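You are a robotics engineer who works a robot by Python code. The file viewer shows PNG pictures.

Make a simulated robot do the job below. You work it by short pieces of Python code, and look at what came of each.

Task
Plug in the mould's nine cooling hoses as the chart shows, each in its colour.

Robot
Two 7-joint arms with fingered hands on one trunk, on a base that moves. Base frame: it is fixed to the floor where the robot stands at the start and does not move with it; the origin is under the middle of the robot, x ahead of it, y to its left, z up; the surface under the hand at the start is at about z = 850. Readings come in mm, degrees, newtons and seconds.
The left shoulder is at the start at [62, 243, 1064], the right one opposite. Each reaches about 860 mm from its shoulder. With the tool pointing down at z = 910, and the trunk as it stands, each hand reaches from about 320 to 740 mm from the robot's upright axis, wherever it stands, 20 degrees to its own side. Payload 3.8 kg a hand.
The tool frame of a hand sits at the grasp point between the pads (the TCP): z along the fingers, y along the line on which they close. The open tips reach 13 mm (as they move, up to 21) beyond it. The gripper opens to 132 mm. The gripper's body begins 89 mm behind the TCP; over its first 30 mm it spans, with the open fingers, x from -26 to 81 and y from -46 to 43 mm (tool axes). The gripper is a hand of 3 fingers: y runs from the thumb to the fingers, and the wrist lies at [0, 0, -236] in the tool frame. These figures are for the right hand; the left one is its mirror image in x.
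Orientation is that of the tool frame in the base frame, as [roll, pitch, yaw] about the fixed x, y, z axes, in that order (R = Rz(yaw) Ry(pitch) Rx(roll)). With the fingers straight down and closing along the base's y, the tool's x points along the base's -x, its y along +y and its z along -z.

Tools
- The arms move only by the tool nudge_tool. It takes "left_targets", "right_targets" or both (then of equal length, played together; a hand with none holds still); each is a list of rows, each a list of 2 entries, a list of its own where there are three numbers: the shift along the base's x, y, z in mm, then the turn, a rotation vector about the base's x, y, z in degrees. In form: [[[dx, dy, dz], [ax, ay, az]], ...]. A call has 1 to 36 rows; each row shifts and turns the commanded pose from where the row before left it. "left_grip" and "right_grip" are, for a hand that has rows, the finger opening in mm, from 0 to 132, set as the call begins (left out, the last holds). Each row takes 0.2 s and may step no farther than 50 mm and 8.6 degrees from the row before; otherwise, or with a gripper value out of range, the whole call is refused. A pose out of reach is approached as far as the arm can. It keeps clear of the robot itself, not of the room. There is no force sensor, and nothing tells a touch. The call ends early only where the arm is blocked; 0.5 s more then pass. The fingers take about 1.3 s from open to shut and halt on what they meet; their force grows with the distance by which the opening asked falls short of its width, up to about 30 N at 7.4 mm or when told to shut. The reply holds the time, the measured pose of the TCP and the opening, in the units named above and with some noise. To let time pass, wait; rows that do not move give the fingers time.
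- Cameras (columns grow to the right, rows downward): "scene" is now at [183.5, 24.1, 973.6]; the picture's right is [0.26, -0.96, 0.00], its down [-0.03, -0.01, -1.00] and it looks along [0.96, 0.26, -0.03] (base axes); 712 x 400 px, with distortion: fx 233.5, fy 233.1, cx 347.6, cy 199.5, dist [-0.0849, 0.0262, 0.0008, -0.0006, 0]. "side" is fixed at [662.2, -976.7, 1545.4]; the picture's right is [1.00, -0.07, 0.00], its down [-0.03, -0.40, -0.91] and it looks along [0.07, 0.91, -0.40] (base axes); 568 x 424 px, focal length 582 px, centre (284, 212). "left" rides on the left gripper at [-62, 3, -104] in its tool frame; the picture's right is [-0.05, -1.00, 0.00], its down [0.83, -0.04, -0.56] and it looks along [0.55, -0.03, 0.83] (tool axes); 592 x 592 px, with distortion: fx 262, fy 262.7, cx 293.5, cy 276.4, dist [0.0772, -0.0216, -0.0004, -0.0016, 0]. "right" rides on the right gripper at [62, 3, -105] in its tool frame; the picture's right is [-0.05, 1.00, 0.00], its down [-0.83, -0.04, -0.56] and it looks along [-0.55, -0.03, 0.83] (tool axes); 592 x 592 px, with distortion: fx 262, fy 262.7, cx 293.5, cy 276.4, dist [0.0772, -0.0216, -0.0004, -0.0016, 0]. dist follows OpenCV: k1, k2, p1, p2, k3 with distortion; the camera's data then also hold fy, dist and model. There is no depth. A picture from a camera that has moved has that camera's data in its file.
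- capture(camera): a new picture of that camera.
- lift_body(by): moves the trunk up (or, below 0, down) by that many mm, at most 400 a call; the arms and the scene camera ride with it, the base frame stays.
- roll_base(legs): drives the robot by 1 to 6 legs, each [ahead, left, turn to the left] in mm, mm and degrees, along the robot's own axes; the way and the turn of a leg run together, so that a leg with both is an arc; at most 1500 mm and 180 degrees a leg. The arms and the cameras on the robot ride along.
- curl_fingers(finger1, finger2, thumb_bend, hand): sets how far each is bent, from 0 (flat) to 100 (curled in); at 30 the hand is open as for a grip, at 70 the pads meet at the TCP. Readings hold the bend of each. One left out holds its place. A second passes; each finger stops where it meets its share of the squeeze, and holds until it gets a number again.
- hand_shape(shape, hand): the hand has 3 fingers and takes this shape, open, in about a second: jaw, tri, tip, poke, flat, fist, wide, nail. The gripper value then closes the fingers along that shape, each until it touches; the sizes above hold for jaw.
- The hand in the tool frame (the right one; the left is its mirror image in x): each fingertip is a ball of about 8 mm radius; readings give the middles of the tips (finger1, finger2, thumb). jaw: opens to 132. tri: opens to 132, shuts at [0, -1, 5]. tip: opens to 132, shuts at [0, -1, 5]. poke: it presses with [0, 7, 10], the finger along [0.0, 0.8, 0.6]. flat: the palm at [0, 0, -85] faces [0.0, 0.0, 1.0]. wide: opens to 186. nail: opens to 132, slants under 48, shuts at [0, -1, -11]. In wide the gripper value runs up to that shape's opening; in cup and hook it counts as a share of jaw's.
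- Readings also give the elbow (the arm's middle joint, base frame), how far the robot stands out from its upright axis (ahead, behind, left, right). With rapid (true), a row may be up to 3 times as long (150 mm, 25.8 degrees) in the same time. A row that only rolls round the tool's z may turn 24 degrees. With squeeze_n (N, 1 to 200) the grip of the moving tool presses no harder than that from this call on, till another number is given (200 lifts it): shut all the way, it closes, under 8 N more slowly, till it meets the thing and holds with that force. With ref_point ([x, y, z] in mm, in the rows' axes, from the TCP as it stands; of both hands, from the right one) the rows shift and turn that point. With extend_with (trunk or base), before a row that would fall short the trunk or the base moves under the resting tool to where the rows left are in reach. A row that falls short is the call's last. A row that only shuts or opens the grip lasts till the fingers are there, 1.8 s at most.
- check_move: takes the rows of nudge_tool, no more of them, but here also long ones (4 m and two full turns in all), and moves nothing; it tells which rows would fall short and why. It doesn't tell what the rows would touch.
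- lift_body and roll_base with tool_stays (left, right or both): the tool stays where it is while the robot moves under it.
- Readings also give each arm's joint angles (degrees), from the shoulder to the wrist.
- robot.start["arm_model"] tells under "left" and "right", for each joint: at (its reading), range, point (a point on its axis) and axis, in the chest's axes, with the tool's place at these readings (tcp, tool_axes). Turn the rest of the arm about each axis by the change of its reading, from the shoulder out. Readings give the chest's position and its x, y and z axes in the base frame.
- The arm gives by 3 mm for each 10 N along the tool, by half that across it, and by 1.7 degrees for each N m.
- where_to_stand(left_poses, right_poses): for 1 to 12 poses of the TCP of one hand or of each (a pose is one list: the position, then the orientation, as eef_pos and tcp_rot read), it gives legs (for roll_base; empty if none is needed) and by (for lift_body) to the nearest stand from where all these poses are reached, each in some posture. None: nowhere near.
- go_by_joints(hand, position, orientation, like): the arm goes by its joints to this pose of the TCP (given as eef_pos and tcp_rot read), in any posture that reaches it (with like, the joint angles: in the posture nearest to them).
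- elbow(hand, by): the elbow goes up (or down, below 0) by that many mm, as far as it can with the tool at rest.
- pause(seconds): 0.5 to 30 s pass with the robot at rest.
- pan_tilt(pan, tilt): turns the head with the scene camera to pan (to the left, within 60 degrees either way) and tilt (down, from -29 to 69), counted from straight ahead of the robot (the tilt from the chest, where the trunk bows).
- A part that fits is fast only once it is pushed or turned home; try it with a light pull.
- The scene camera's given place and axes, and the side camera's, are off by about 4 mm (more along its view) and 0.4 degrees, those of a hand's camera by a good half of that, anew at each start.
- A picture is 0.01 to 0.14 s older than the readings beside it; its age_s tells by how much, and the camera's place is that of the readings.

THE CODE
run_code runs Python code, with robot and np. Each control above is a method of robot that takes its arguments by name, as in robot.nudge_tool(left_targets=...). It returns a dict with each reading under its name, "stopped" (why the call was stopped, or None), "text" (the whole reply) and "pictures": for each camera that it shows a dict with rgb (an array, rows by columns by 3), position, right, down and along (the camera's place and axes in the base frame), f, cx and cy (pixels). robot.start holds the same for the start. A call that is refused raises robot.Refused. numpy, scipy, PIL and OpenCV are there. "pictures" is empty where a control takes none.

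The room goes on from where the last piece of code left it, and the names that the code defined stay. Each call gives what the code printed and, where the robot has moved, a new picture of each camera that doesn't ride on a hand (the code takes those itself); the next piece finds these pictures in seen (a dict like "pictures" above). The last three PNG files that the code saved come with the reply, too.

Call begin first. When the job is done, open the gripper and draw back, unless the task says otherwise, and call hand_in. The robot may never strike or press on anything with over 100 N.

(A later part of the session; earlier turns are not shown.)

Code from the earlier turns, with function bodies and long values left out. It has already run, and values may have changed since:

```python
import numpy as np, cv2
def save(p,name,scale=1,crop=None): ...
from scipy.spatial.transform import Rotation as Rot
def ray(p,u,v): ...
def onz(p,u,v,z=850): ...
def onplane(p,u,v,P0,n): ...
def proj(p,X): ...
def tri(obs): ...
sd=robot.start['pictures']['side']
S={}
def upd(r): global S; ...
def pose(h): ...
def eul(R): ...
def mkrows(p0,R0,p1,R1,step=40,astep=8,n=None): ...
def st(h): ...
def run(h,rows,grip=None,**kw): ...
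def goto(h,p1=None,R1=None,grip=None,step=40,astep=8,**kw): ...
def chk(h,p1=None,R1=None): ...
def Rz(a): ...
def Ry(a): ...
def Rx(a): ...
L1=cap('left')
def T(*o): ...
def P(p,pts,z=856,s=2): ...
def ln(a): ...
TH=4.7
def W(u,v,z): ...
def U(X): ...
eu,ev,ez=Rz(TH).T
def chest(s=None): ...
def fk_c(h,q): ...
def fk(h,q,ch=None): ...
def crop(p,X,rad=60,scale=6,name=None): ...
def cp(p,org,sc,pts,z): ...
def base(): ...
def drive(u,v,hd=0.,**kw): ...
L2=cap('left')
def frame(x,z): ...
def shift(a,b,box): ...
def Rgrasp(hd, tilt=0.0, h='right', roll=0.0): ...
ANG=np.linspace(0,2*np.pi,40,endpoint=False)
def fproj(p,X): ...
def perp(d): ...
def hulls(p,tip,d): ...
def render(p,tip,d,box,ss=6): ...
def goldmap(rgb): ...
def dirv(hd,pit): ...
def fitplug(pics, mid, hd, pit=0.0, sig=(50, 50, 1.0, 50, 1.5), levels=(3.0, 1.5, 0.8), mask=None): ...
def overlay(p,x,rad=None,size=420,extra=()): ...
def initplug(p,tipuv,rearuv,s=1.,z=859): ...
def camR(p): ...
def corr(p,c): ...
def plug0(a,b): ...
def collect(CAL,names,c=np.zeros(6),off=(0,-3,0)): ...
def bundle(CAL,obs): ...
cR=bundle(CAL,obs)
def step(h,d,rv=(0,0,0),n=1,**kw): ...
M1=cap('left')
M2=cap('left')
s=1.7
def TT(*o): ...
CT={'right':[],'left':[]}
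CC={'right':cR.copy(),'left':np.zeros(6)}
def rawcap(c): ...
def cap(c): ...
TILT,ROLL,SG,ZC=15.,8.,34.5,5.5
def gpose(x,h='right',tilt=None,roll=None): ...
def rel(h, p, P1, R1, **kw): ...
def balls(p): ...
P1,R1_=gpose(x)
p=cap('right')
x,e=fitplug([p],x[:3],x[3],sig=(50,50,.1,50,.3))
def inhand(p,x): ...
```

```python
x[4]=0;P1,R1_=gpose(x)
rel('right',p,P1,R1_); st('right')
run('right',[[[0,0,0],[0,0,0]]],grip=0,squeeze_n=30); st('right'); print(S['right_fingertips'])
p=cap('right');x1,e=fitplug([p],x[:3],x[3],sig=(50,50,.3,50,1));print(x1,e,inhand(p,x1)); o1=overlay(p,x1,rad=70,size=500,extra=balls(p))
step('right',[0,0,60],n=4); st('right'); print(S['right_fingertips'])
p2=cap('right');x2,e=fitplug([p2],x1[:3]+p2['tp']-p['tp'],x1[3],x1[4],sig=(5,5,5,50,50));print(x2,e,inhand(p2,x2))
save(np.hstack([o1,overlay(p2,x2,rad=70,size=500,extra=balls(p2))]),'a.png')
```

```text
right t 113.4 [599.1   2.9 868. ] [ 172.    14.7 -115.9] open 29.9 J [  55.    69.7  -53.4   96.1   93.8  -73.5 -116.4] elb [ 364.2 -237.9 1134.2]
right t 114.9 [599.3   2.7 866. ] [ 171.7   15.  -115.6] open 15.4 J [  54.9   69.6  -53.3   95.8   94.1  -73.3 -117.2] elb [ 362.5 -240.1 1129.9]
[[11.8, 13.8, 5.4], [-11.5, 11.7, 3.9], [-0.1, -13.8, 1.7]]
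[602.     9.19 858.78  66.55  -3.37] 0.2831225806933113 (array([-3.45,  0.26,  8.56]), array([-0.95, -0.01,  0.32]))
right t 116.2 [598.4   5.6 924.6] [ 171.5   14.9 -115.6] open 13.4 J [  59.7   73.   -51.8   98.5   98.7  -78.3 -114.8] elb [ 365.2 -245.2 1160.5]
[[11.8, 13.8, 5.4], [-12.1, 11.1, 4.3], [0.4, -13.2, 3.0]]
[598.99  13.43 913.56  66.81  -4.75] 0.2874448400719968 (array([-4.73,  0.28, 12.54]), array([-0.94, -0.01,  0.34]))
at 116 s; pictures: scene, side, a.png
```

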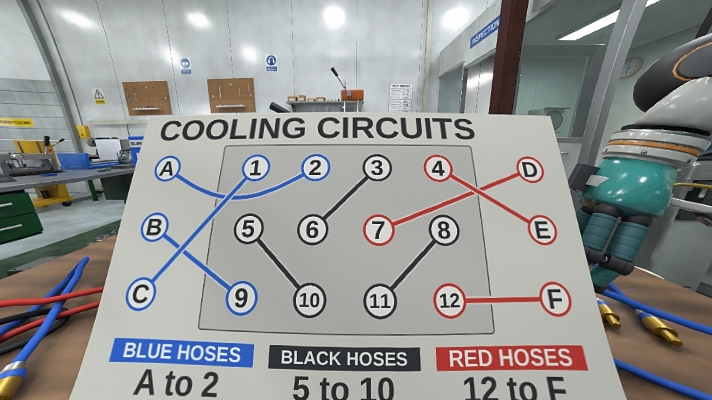

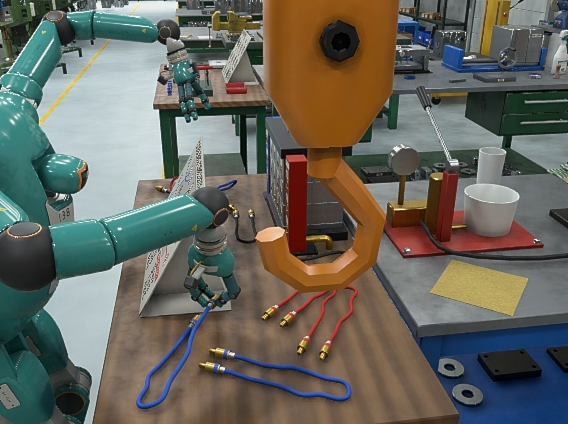

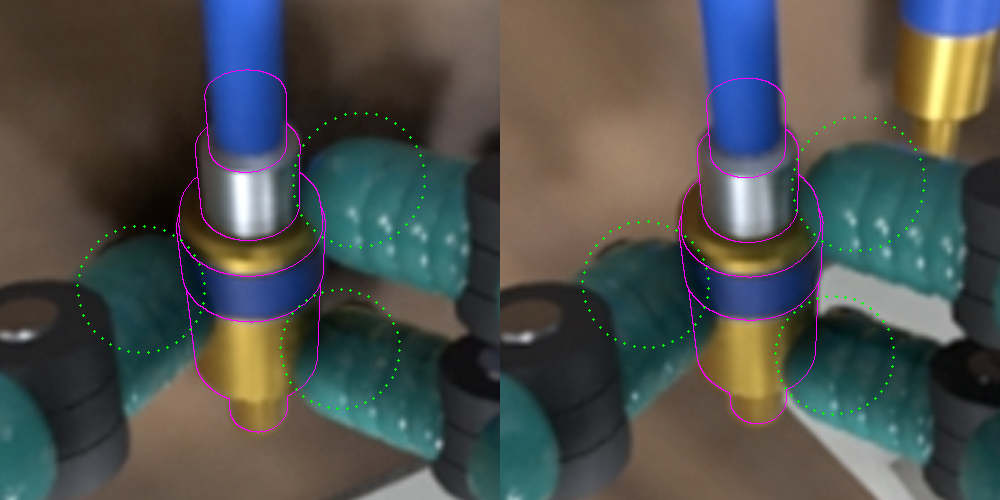

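```python
def pcrop(p,size=330): return cv2.resize(p['rgb'][185:325,225:365],(size,size),interpolation=cv2.INTER_CUBIC)
tl=[pcrop(p),pcrop(p2)]
upd(robot.pause(seconds=8)); p3=cap('right'); tl.append(pcrop(p3)); print(S['right_opening'],S['right_fingertips'],shift(p2,p3,(275,225,315,310)))
goto('right',W(570,-90,1060),None,step=20); st('right'); print(S['right_fingertips'])
p4=cap('right'); tl.append(pcrop(p4)); print(shift(p2,p4,(275,225,315,310)))
upd(robot.pan_tilt(pan=-45,tilt=20))
save(np.hstack(tl),'a.png')
```

```text
13.0 [[11.8, 13.8, 5.4], [-12.1, 11.1, 4.3], [0.4, -13.2, 3.0]] [0.4, -0.12]
right t 126.3 [ 575.6  -45.6 1058.4] [ 171.5   14.9 -115.6] open 13.0 J [  65.8   84.6  -42.7   99.6  111.2  -91.9 -116.8] elb [ 329.3 -266.6 1221.6]
[[11.8, 13.8, 5.4], [-12.1, 11.1, 4.3], [0.4, -13.2, 3.0]]
[0.58, 0.36]
at 128 s; pictures: scene, side, a.png
```

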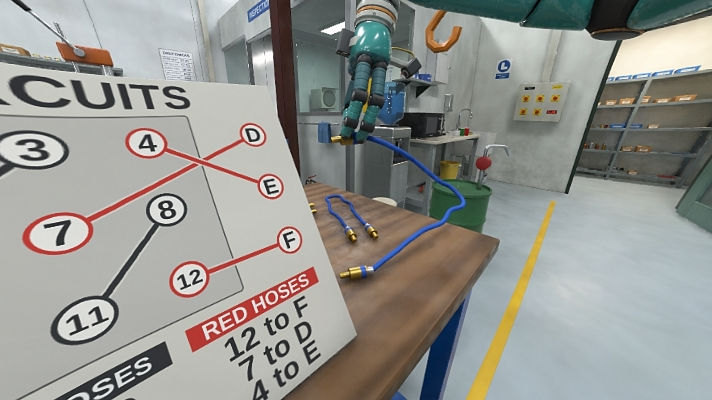

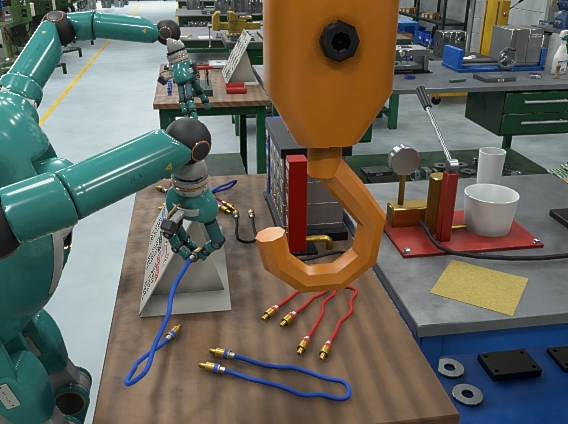

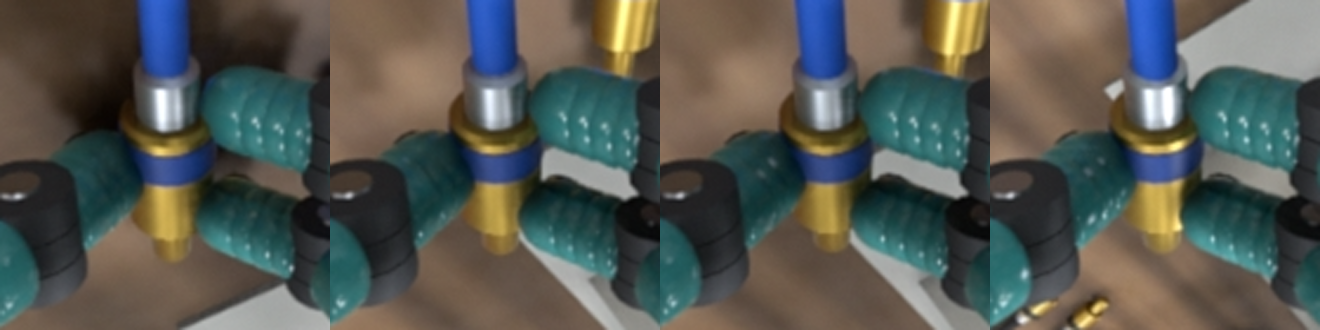

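```python
goto('right',W(600,-70,1220),Rgrasp(61,15,roll=0),step=20); st('right')
upd(robot.pause(seconds=2))
p5=cap('right'); print(shift(p2,p5,(275,225,315,310)))
save(cap('side'),'a.png',2.5,(60,120,330,424))
```

```text
right t 130.1 [ 601.4  -19.2 1221.4] [ 179.9   14.8 -114.3] open 13.1 J [  94.6   78.6  -47.3   87.6  110.7 -107.6 -110.9] elb [ 368.9 -220.8 1289.4]
[0.03, 0.42]
at 132 s; pictures: scene, side, a.png
```

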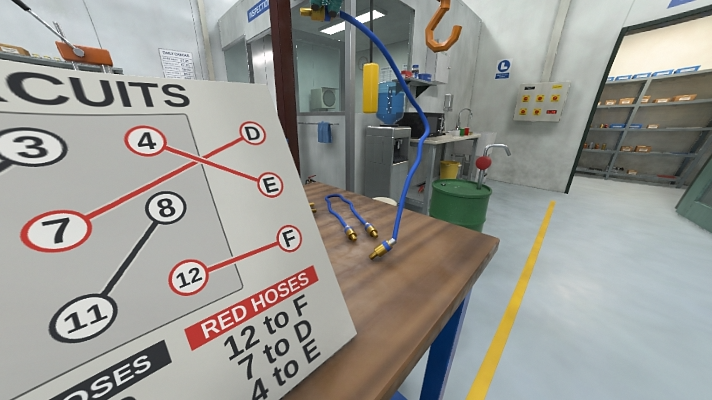

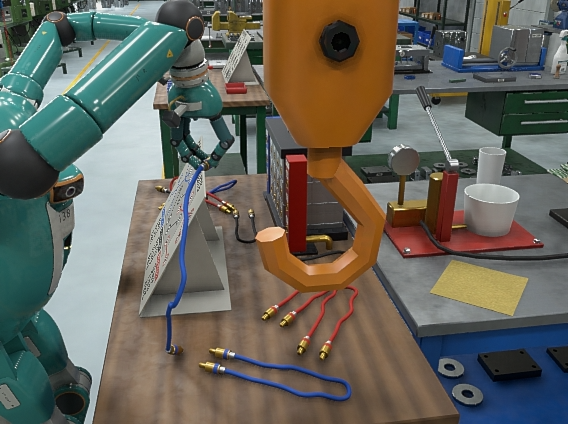

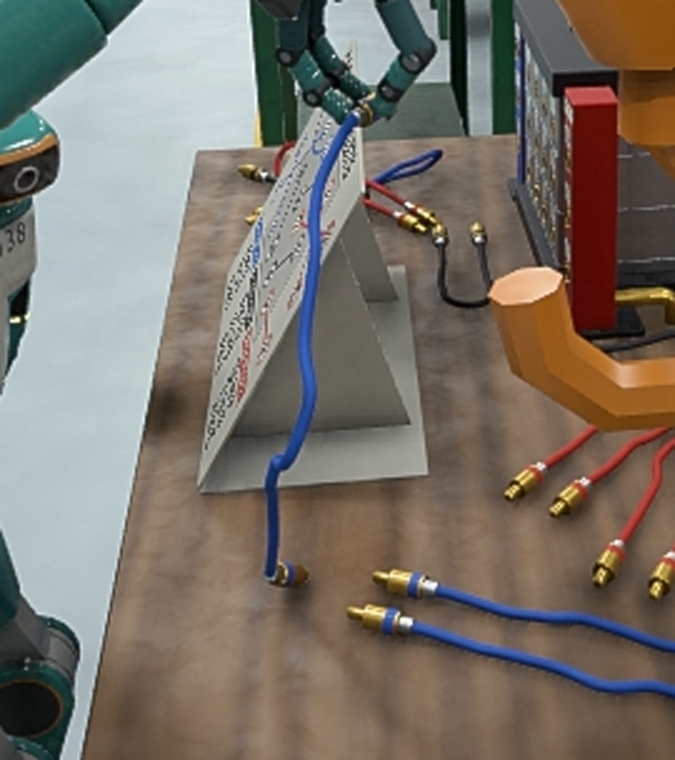

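```python
goto('right',W(570,-70,1290),Rgrasp(75,15),step=20)
print(chk('right',W(430,-60,1290),Rgrasp(85,15))['text'])
goto('right',W(430,-60,1290),Rgrasp(85,15),step=15); st('right')
upd(robot.pause(seconds=2))
upd(robot.pan_tilt(pan=-55,tilt=10))
```

```text
every row is in reach
right fingertips at the last pose, as now bent (base frame): [[421.0, -36.0, 1280.0], [423.0, -12.0, 1286.0], [447.0, -25.0, 1285.0]]
right t 136.4 [ 433.9  -23.6 1286.4] [-179.8   14.7  -90.6] open 0.0 J [ 115.7   96.9  -59.3  105.9  137.  -111.3 -121.6] elb [ 271.6 -261.  1338.8]
at 140 s; pictures: scene, side
```

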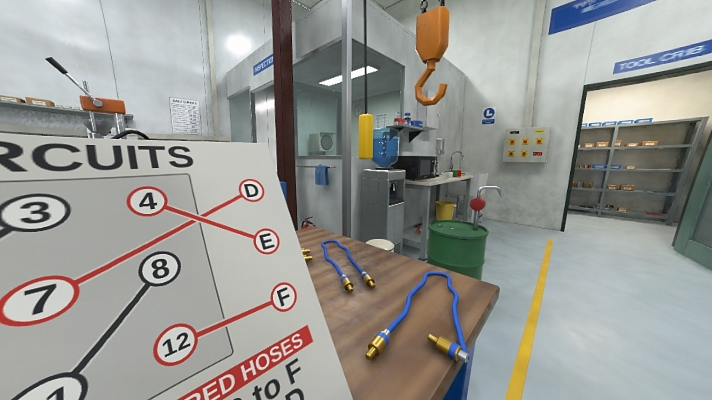

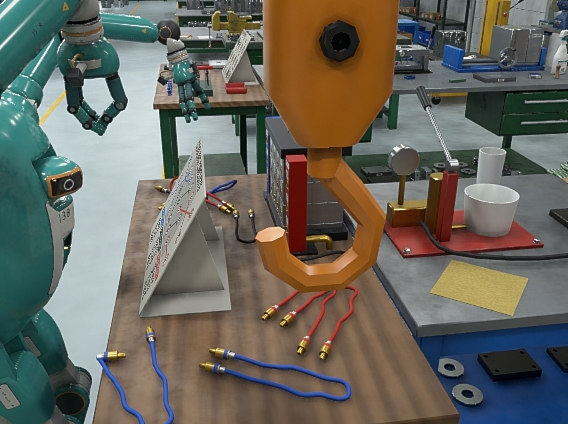

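```python
goto('right',W(500,-140,1050),Rgrasp(40,0),grip=100); st('right')
p=cap('right'); save(p,'a.png',1.7); Q1=p
```

```text
right t 141.4 [ 508.7  -99.3 1052.8] [ 179.8    0.  -135.1] open 98.0 J [ 92.6 100.3 -77.4 117.4 107.6 -87.4 -93. ] elb [ 269.7 -281.  1292.1]
at 141 s; pictures: scene, side, a.png
```

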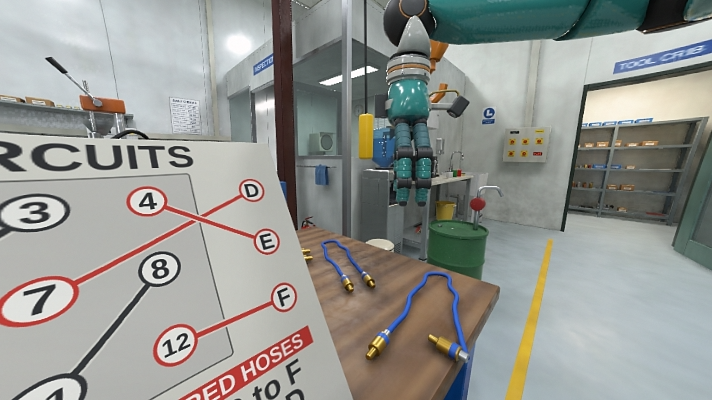

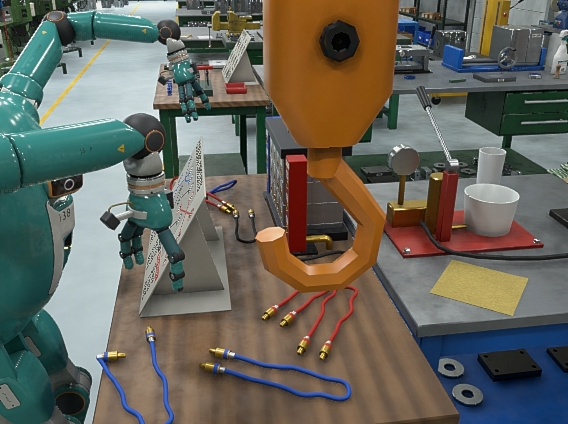

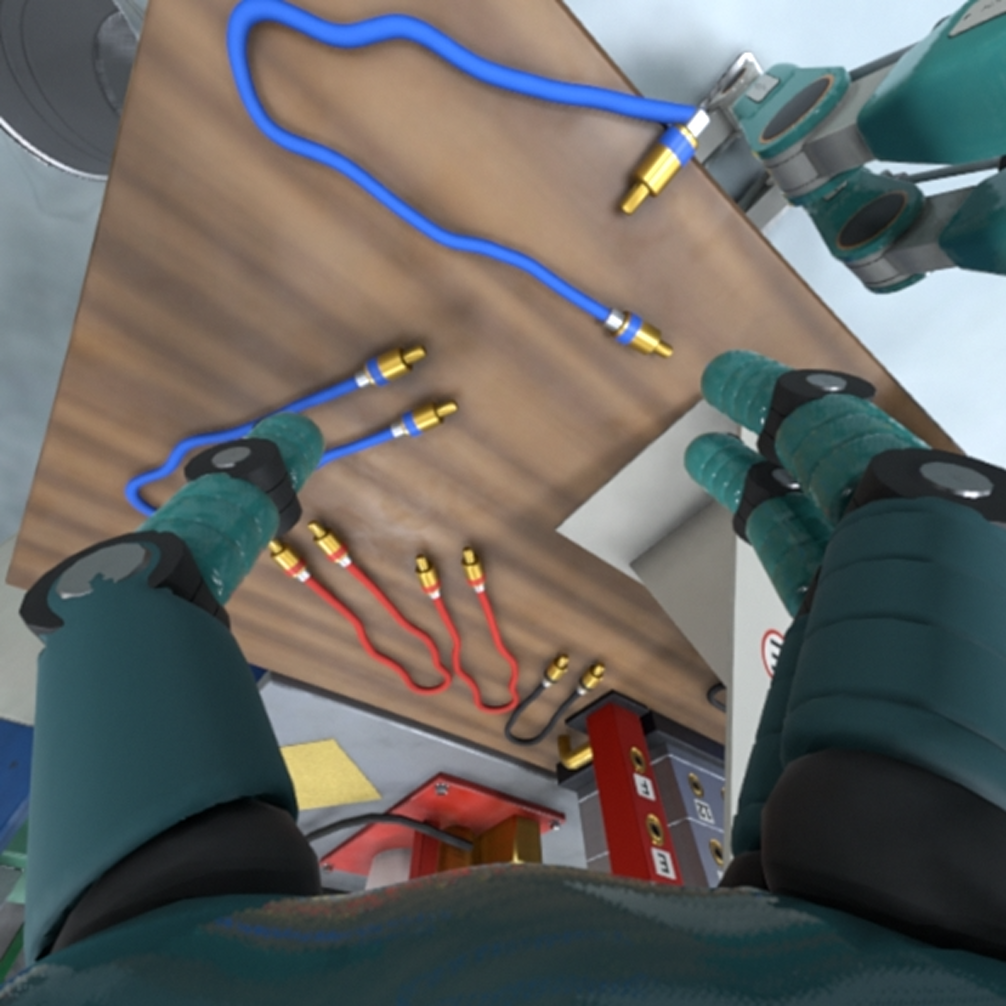

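```python
goto('right',W(560,-70,930),Rgrasp(0,0),grip=28)
upd(robot.pan_tilt(pan=-50,tilt=35))
def touch(z0,z1,dz=1.5):
    goto('right',W(560,-70,z0),Rgrasp(0,0),step=15);zc=pose('right')[0][2]
    while zc>z1:
        step('right',[0,0,-dz]);zc-=dz;p=cap('right')
        print(round(zc,1),'rd',round(p['rp'][2],1),'cam',round(p['tp'][2],1),S['right_opening'],S['right_fingertips'],S['right_tcp_rot'])
touch(872,859)
step('right',[0,0,25],n=2)
upd(robot.hand_shape(shape='nail',hand='right')); run('right',[[[0,0,0],[0,0,0]]],grip=28)
upd(robot.pause(seconds=0.6)); print(S['right_opening'],S['right_fingertips'])
```

```text
872.6 rd 872.2 cam 873.4 28.5 [[12.2, 21.6, 4.7], [-12.0, 22.7, 4.7], [-0.3, -22.9, 4.0]] [179.8, 0.0, -175.4]
871.1 rd 871.3 cam 871.1 28.5 [[12.2, 21.6, 4.7], [-12.0, 22.7, 4.7], [-0.3, -22.9, 4.0]] [179.8, 0.0, -175.4]
869.6 rd 870.2 cam 869.4 28.5 [[12.2, 21.6, 4.7], [-12.0, 22.7, 4.7], [-0.3, -22.9, 4.0]] [179.8, 0.0, -175.4]
868.1 rd 867.4 cam 868.0 28.5 [[12.2, 21.6, 4.7], [-12.0, 22.7, 4.7], [-0.3, -22.9, 4.0]] [179.8, 0.0, -175.4]
866.6 rd 866.9 cam 866.0 28.5 [[12.2, 21.6, 4.7], [-12.0, 22.7, 4.7], [-0.3, -22.9, 4.0]] [179.8, 0.0, -175.4]
865.1 rd 864.5 cam 865.8 28.5 [[12.2, 21.6, 4.7], [-12.0, 22.7, 4.7], [-0.3, -22.9, 4.0]] [179.8, 0.0, -175.4]
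863.6 rd 864.3 cam 865.6 28.8 [[12.2, 21.6, 4.7], [-12.0, 22.7, 4.7], [-0.3, -22.9, 4.0]] [179.9, 0.0, -175.4]
862.1 rd 863.9 cam 864.2 29.9 [[12.2, 21.6, 4.7], [-12.0, 22.7, 4.7], [-0.3, -22.9, 4.0]] [-180.0, 0.1, -175.3]
860.6 rd 863.3 cam 863.1 25.9 [[11.8, 18.9, 3.7], [-12.1, 19.1, 3.7], [-0.1, -17.9, 2.3]] [179.7, 0.2, -175.1]
859.1 rd 863.3 cam 863.9 28.8 [[12.4, 20.9, 5.3], [-12.4, 21.6, 4.5], [-0.7, -23.2, 4.2]] [179.9, 0.2, -175.3]
857.6 rd 863.6 cam 864.2 28.7 [[11.7, 22.0, 4.7], [-11.4, 23.0, 5.3], [-0.7, -23.2, 4.2]] [180.0, 0.2, -175.3]
29.2 [[12.7, 21.8, -11.1], [-11.9, 21.9, -11.0], [0.4, -22.9, -11.9]]
at 157 s; pictures: scene, side
```

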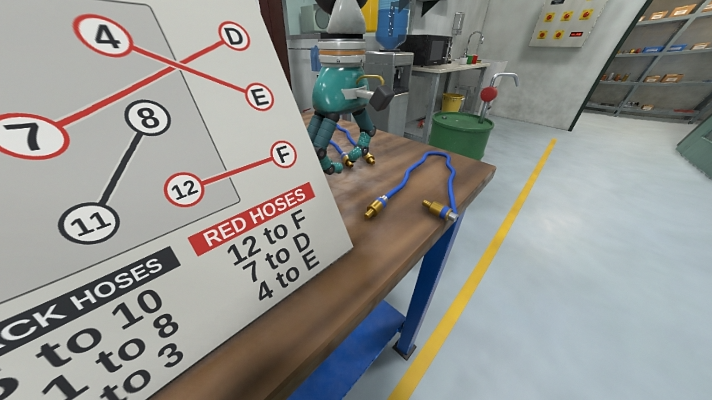

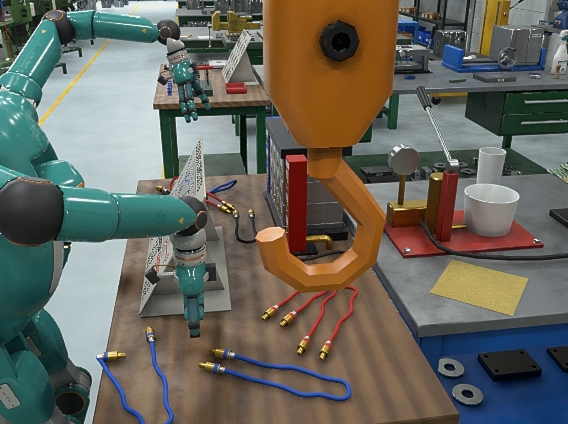

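```python
touch(858,845)
p=cap('right');s_=cap('scene')
step('right',[0,0,25],n=2)
save(np.hstack([crop(p,p['tp']+[0,0,10],100,3),crop(s_,p['tp']+[0,0,20],37.5,8)]),'a.png')
```

```text
857.1 rd 856.6 cam 857.0 29.2 [[12.7, 21.8, -11.1], [-11.9, 21.9, -11.0], [0.4, -22.9, -11.9]] [179.9, 0.1, -175.3]
855.6 rd 854.7 cam 855.8 29.2 [[12.7, 21.8, -11.1], [-11.9, 21.9, -11.0], [0.4, -22.9, -11.9]] [179.8, 0.1, -175.3]
854.1 rd 854.3 cam 854.4 29.2 [[12.7, 21.8, -11.1], [-11.9, 21.9, -11.0], [0.4, -22.9, -11.9]] [179.9, 0.1, -175.3]
852.6 rd 854.0 cam 851.9 29.2 [[12.7, 21.8, -11.1], [-11.9, 21.9, -11.0], [0.4, -22.9, -11.9]] [179.9, 0.1, -175.3]
851.1 rd 850.5 cam 850.3 29.2 [[12.7, 21.8, -11.1], [-11.9, 21.9, -11.0], [0.4, -22.9, -11.9]] [179.9, 0.1, -175.3]
849.6 rd 849.7 cam 849.7 29.2 [[12.7, 21.8, -11.1], [-11.9, 21.9, -11.0], [0.4, -22.9, -11.9]] [179.9, 0.1, -175.3]
848.1 rd 848.0 cam 847.4 29.2 [[12.7, 21.8, -11.1], [-11.9, 21.9, -11.0], [0.4, -22.9, -11.9]] [179.9, 0.1, -175.3]
846.6 rd 846.6 cam 845.9 29.7 [[12.7, 21.8, -11.1], [-11.9, 21.9, -11.0], [0.4, -22.9, -11.9]] [179.9, 0.1, -175.3]
845.1 rd 846.3 cam 845.6 29.8 [[12.7, 21.8, -11.1], [-11.9, 21.9, -11.0], [0.4, -22.9, -11.9]] [179.9, 0.2, -175.3]
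843.6 rd 846.4 cam 845.7 29.5 [[12.7, 21.8, -11.1], [-11.9, 21.9, -11.0], [0.4, -22.9, -11.9]] [179.8, 0.2, -175.3]
at 164 s; pictures: scene, side, a.png
```

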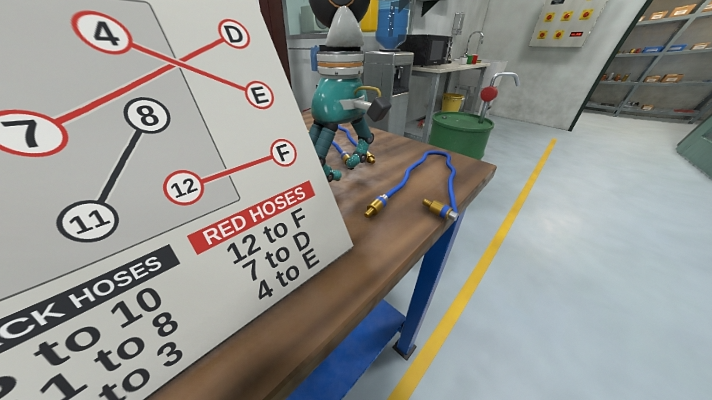

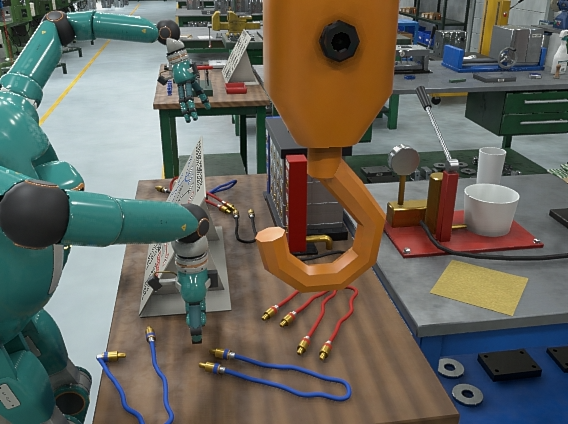

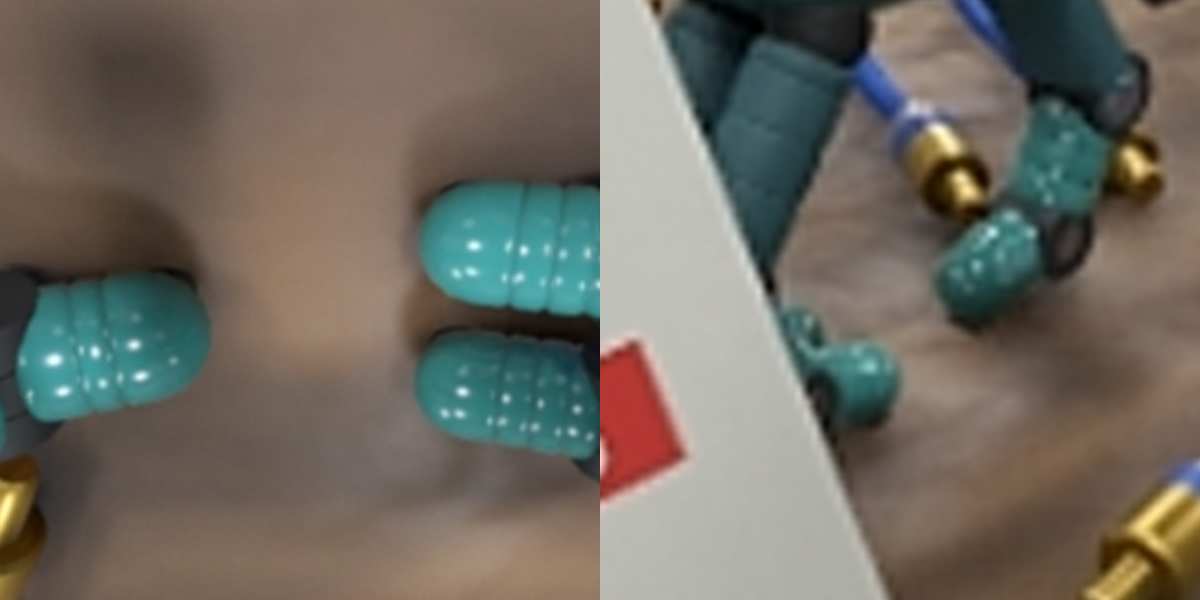

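```python
upd(robot.pan_tilt(pan=-45,tilt=0))
goto('right',W(540,-70,1030),Rgrasp(0,0),grip=18)
tl=[];HV=[]
for hd in (35,-55,-145):
    goto('right',W(480,-20,1030)if hd==35 else None,Rgrasp(hd,0)); s_=cap('scene'); tp,tR=pose('right'); HV.append((s_,tp,tR))
    c=tp+[0,0,105]; im=crop(s_,c,130,2); u,v=proj(s_,c)[0];o=np.array([int(u-130),int(v-130)])
    ax=0 if hd!=-55 else 1
    for a in range(-80,81,20):
        for zz in range(-240,21,20):
            q=np.zeros(3);q[ax]=a;q[2]=zz
            uv=(proj(s_,tp+tR@q)[0]-o)*2; cv2.circle(im,tuple(np.round(uv).astype(int)),2 if (a==0 or zz%100==0) else 1,(255,255,0) if a>=0 else (255,0,0),-1)
    tl.append(im[:,90:430])
save(np.hstack(tl),'a.png',1.4)
```

```text
at 174 s; pictures: scene, side, a.png
```

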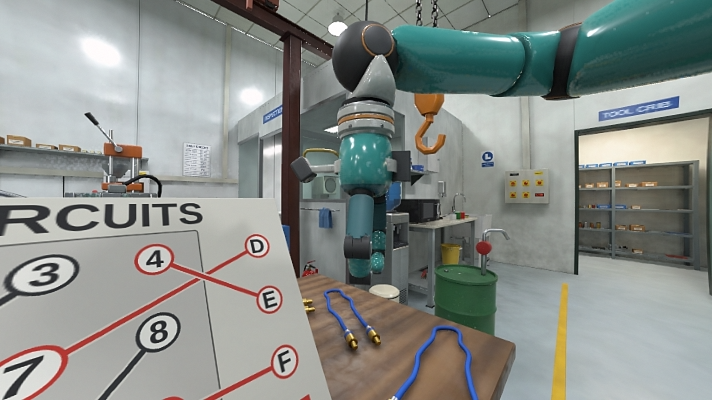

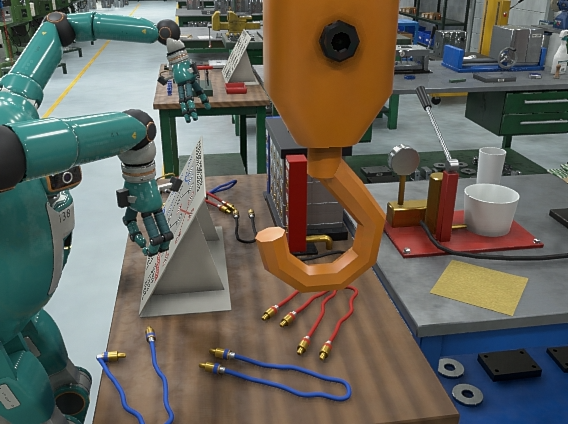

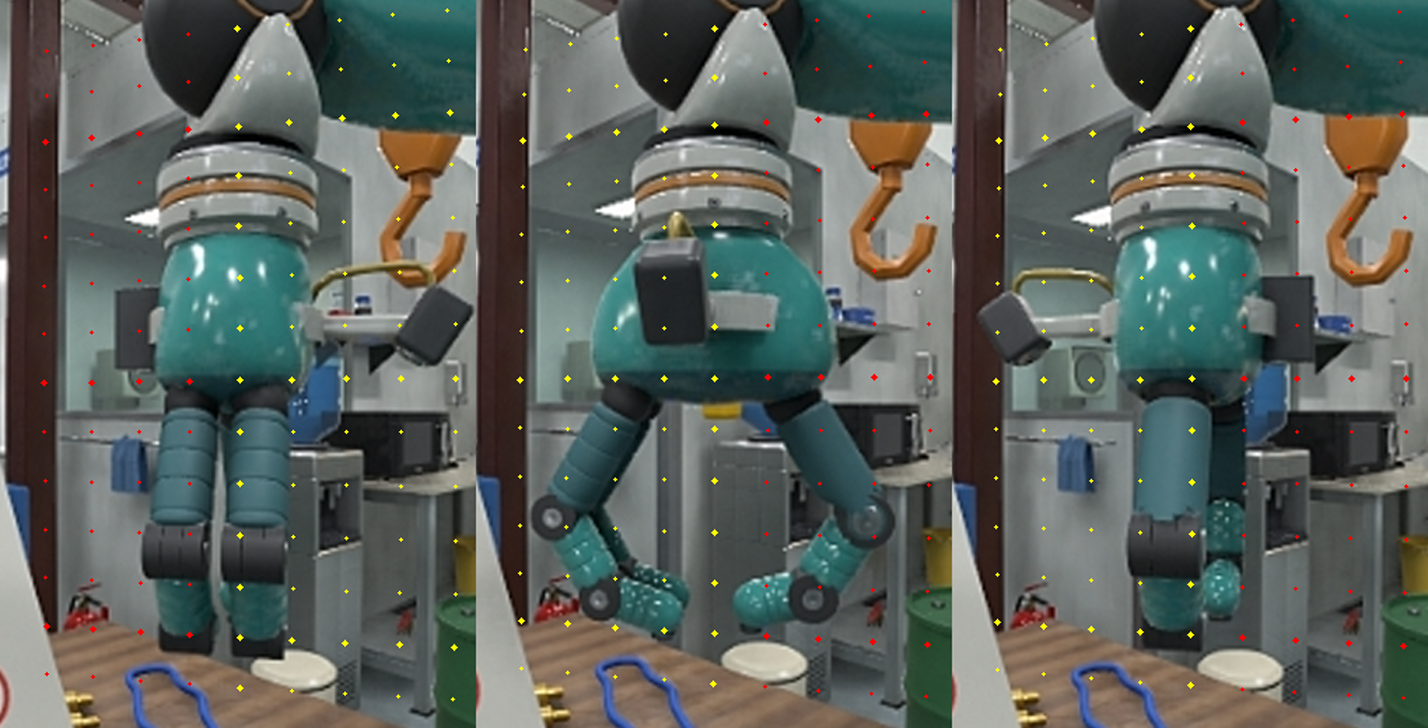

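```python
TILT,ROLL,SG=18.,4.,34.5
AXZ=-11.0   # tool z of the plug's axis in the nail grip
ZC=AXZ
CC['right']=cR*0.5
def hover(h,x,up=35,grip=30,via=90):
    P1,R1=gpose(x,h)
    if via: goto(h,P1+[0,0,via],R1,grip=grip)
    goto(h,P1+[0,0,up],R1,grip=grip,step=25)
    p=cap(h);x,e=fitplug([p],x[:3],x[3],x[4],sig=(50,50,.1,50,.3))
    return p,x,e
m,hd=initplug(Q1,(672,353),(607,318),1.7,z=859.3); x,e=fitplug([Q1],m,hd,sig=(50,50,.1,50,.3)); print(U(x[:3]),x,e)
x[2]=859.3;x[4]=0
goto('right',W(500,-90,1030),Rgrasp(0,0)); goto('right',W(490,-70,1000),Rgrasp(x[3]-TH,10))
p,x,e=hover('right',x); print(x,e); st('right')
o1=overlay(p,x,rad=90,size=540,extra=balls(p))
x[4]=0;x[2]=859.3;P1,R1_=gpose(x)
rel('right',p,P1+[0,0,1],R1_,step=12); st('right')
p=cap('right');x,e=fitplug([p],x[:3],x[3],sig=(50,50,.1,50,.3));print(x,e,'want-tp',gpose(x)[0]-p['tp'],p['tp'],p['rp'],p['tips'])
print(inhand(p,x))
save(np.hstack([o1,overlay(p,x,rad=90,size=540,extra=balls(p))]),'a.png')
```

```text
[469.72 -52.82 859.28] [472.47 -14.15 859.28 103.05  -0.22] 0.7478076054719971
[472.85 -12.99 859.19 103.15  -1.09] 0.4205404647343787
right t 183.1 [471.7 -13.5 885.1] [175.8  18.  -78.2] open 27.9 J [  74.8   90.3  -87.6  120.2  106.5  -57.7 -150.4] elb [ 316.9 -275.2 1238.9]
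right t 184.0 [470.6 -13.9 851.3] [175.8  18.  -78.2] open 28.2 J [  71.2   87.3  -88.7  118.2  103.2  -54.2 -150.3] elb [ 324.5 -272.  1221.5]
[471.97 -11.47 859.1  102.99  -1.54] 0.5951959462496419 want-tp [ 0.58 -0.77 -1.58] [470.5  -12.32 850.31] [470.6 -13.9 851.3] [[ 11.8  23.6 -10.4]
 [-11.9  23.4 -10.6]
 [  0.6 -23.2 -12.6]]
(array([-3.21, -1.  , -8.29]), array([-0.94, -0.  ,  0.33]))
at 184 s; pictures: scene, side, a.png
```

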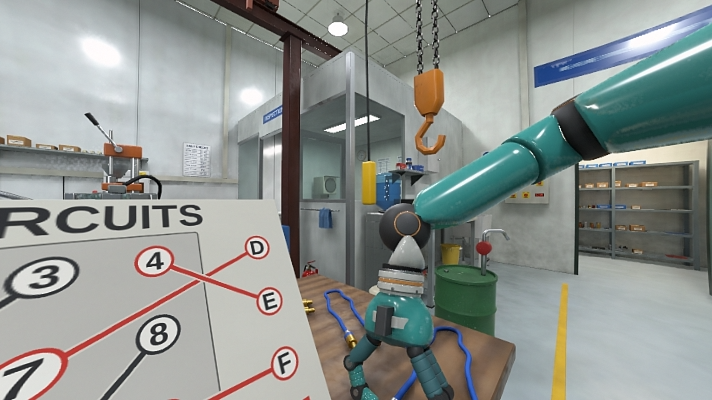

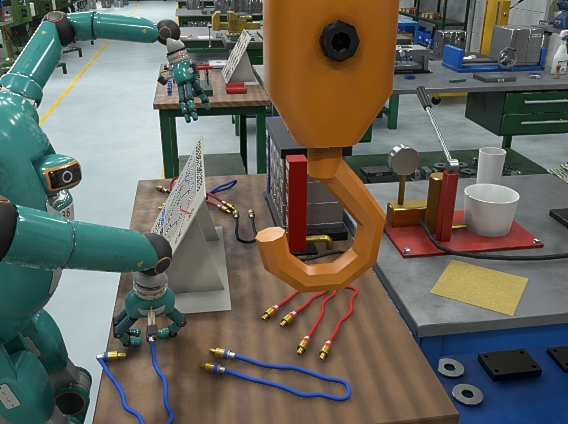

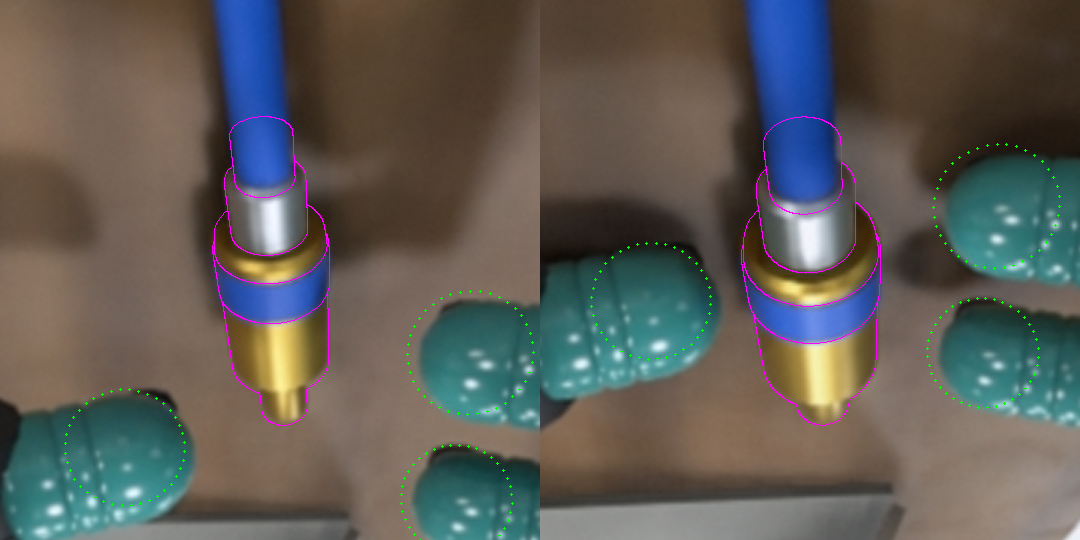

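```python
CC['right']=np.array([-1.7,0.9,1.8,0.15,-0.05,-0.3])
p=cap('right');x,e=fitplug([p],x[:3],x[3],sig=(50,50,.1,50,.3));x[4]=0;x[2]=859.3
P1,R1_=gpose(x); print(P1-p['tp'])
rel('right',p,P1-[0,0,1],R1_); st('right')
def pcrop(p,size=300): return cv2.resize(p['rgb'][205:355,220:370],(size,size),interpolation=cv2.INTER_CUBIC)
run('right',[[[0,0,0],[0,0,0]]],grip=0,squeeze_n=30); st('right'); print(S['right_fingertips'])
q0=cap('right');tl=[pcrop(q0)]
BOX=(272,240,322,330)
for d,n in (([0,0,15],2),([20,0,45],3),([50,-30,100],5)):
    step('right',d,n=n); q=cap('right'); tl.append(pcrop(q)); print(S['right_opening'],S['right_fingertips'],shift(q0,q,BOX))
save(np.hstack(tl),'a.png')
```

```text
[ 2.26 -1.18 -1.42]
right t 184.5 [473.2 -16.2 851.5] [175.7  17.8 -78.3] open 28.5 J [  71.2   87.1  -88.7  117.4  103.6  -54.4 -151. ] elb [ 322.1 -269.8 1220.9]
right t 185.8 [473.3 -16.4 851.1] [175.7  17.8 -78.3] open 14.8 J [  71.2   87.1  -88.7  117.4  103.4  -54.4 -150.8] elb [ 325.5 -271.6 1218.9]
[[11.9, 10.8, -11.9], [-12.3, 15.2, -10.9], [0.3, -19.6, -12.1]]
10.6 [[11.6, 11.5, -11.4], [-12.2, 12.9, -11.0], [0.2, -14.9, -12.9]] [2.55, -0.11]
9.1 [[11.6, 11.5, -11.4], [-12.2, 12.9, -11.0], [0.9, -15.0, -11.5]] [3.05, -1.08]
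8.5 [[11.6, 11.5, -11.4], [-12.2, 12.9, -11.0], [0.9, -15.0, -11.5]] [2.94, -1.75]
at 189 s; pictures: scene, side, a.png
```

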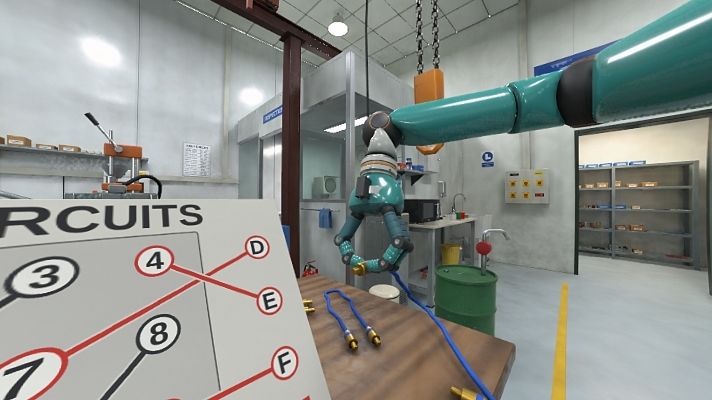

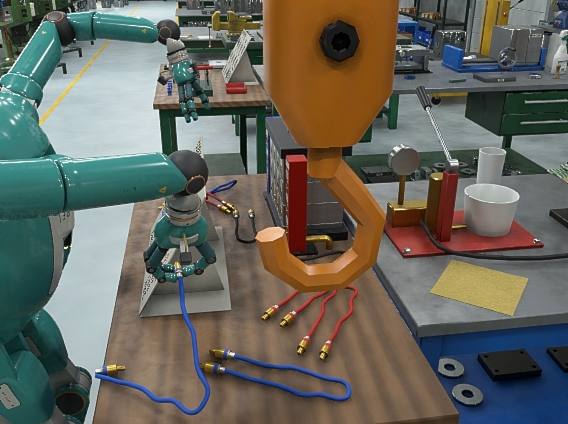

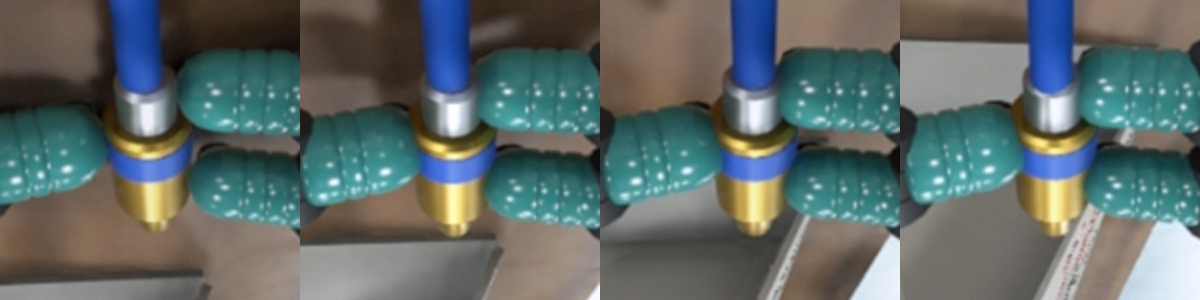

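```python
s_=cap('scene');tp,tR=pose('right')
im1=crop(s_,tp+[0,0,15],45,8)
goto('right',W(535,-40,880),None,step=20); st('right'); q=cap('right'); print(S['right_fingertips'],shift(q0,q,BOX))
save(np.hstack([im1,pcrop(q,720)]),'a.png')
```

```text
right t 191.8 [538.3   5.2 878.8] [175.8  18.  -78.1] open 8.5 J [  76.5   79.4  -85.9  105.6  109.4  -61.8 -153.5] elb [ 361.2 -245.8 1217.8]
[[11.6, 11.5, -11.4], [-12.2, 12.9, -11.0], [0.9, -15.0, -11.5]] [4.13, -1.66]
at 192 s; pictures: scene, side, a.png
```

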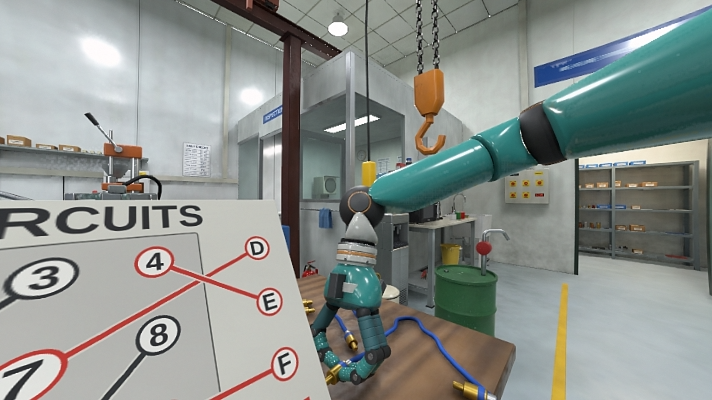

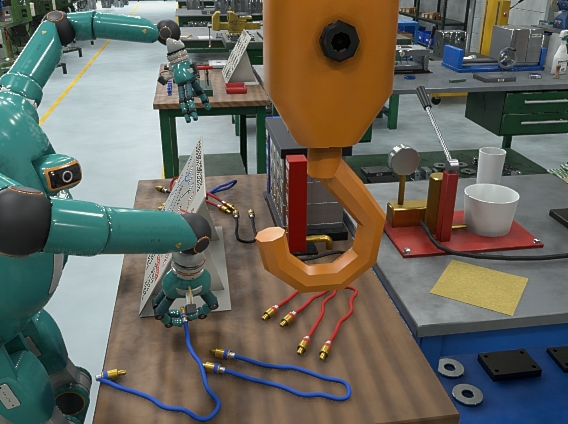

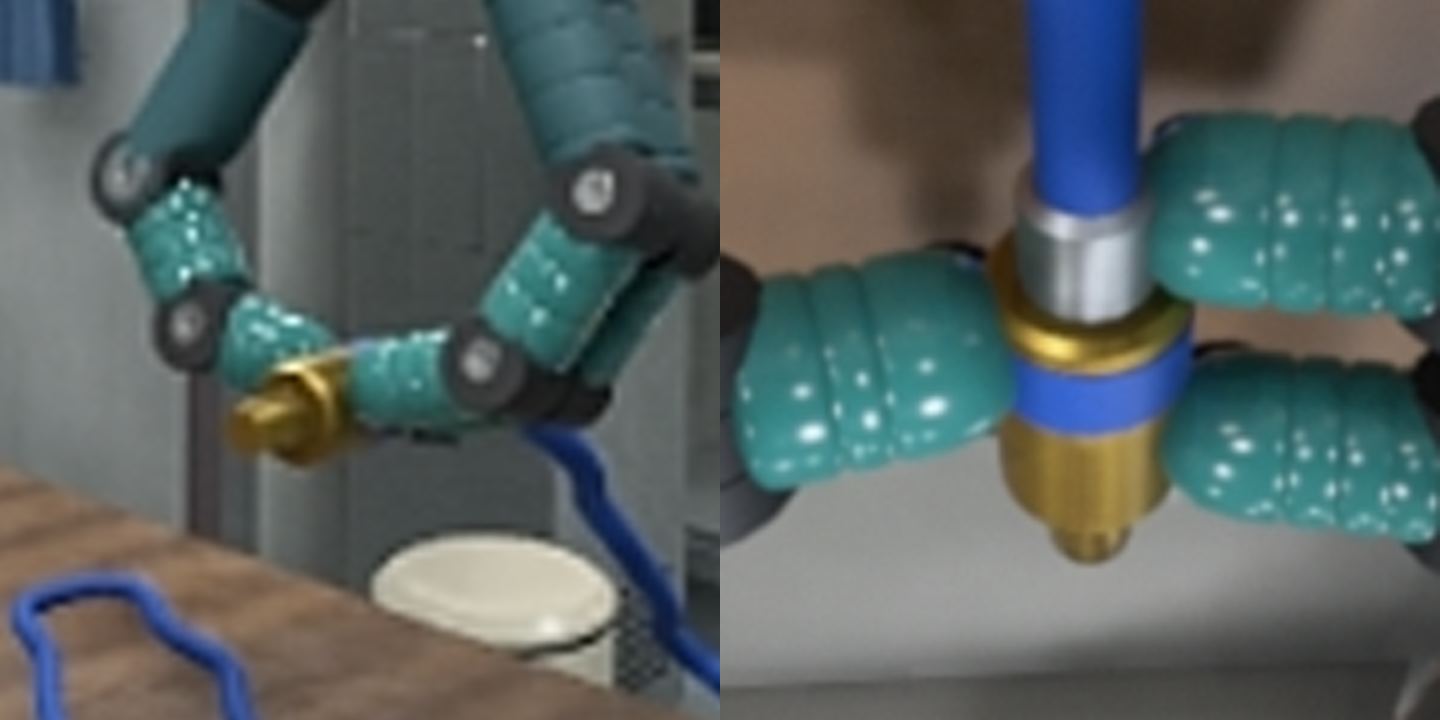

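```python
goto('right',W(535,-45,853),None,step=10)
run('right',[[[0,0,0],[0,0,0]]],grip=30)
def trygrasp(tilt,roll,sg,x,press=0.,sq=30):
    global TILT,ROLL,SG
    TILT,ROLL,SG=tilt,roll,sg
    step('right',[0,0,20],n=2)
    p,x,e=hover('right',x,up=20,via=0);x[4]=0;x[2]=859.3
    P1,R1=gpose(x);P1[2]=zc(tilt,roll)+1.0
    rel('right',p,P1,R1,step=10)
    p=cap('right');x,e=fitplug([p],x[:3],x[3],sig=(50,50,.1,50,.3));x[4]=0;x[2]=859.3
    P1,R1=gpose(x);P1[2]=zc(tilt,roll)-press
    rel('right',p,P1,R1)
    print('z',pose('right')[0][2],'aim',P1[2])
    run('right',[[[0,0,0],[0,0,0]]],grip=0,squeeze_n=sq); q0=cap('right'); print(S['right_opening'],S['right_fingertips'],q0['tp'][2],q0['rp'][2])
    step('right',[0,0,25],n=3); q1=cap('right'); print(S['right_opening'],S['right_fingertips'],shift(q0,q1,BOX))
    upd(robot.pause(seconds=3)); q2=cap('right'); print(S['right_opening'],S['right_fingertips'],shift(q0,q2,BOX))
    return x,np.hstack([pcrop(p),pcrop(q0),pcrop(q1),pcrop(q2)])
def zc(tilt,roll): return 846.5+tilt*0.235+abs(roll)*0.15
tp,tR=pose('right');x=np.array([*(tp+tR@[-4,0,-9]),103,0]);x[2]=859.3
x,t1=trygrasp(0,0,31,x)
step('right',[0,0,-24.5],n=3); run('right',[[[0,0,0],[0,0,0]]],grip=30)
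x,t2=trygrasp(12,0,34,x)
save(np.vstack([t1,t2]),'a.png')
```

```text
z 847.3 aim 846.5
20.1 [[11.6, 16.0, -11.4], [-12.4, 15.5, -10.6], [0.2, -18.2, -12.2]] 847.0327580726704 847.2
12.1 [[12.5, 13.4, -11.9], [-11.9, 12.9, -12.3], [-0.7, -15.9, -12.9]] [-0.24, 0.48]
12.1 [[12.5, 13.4, -11.9], [-11.9, 12.9, -12.3], [-0.7, -15.9, -12.9]] [-0.87, 0.54]
z 848.6 aim 849.32
13.0 [[12.3, 13.6, -12.0], [-11.6, 11.4, -12.1], [0.5, -15.5, -13.0]] 850.0602008330332 849.2
10.6 [[12.3, 13.6, -12.0], [-12.0, 11.6, -11.2], [0.2, -14.9, -12.8]] [5.84, 1.74]
10.6 [[12.3, 13.6, -12.0], [-12.0, 11.6, -11.2], [0.2, -14.9, -12.8]] [5.31, 1.78]
at 213 s; pictures: scene, side, a.png
```

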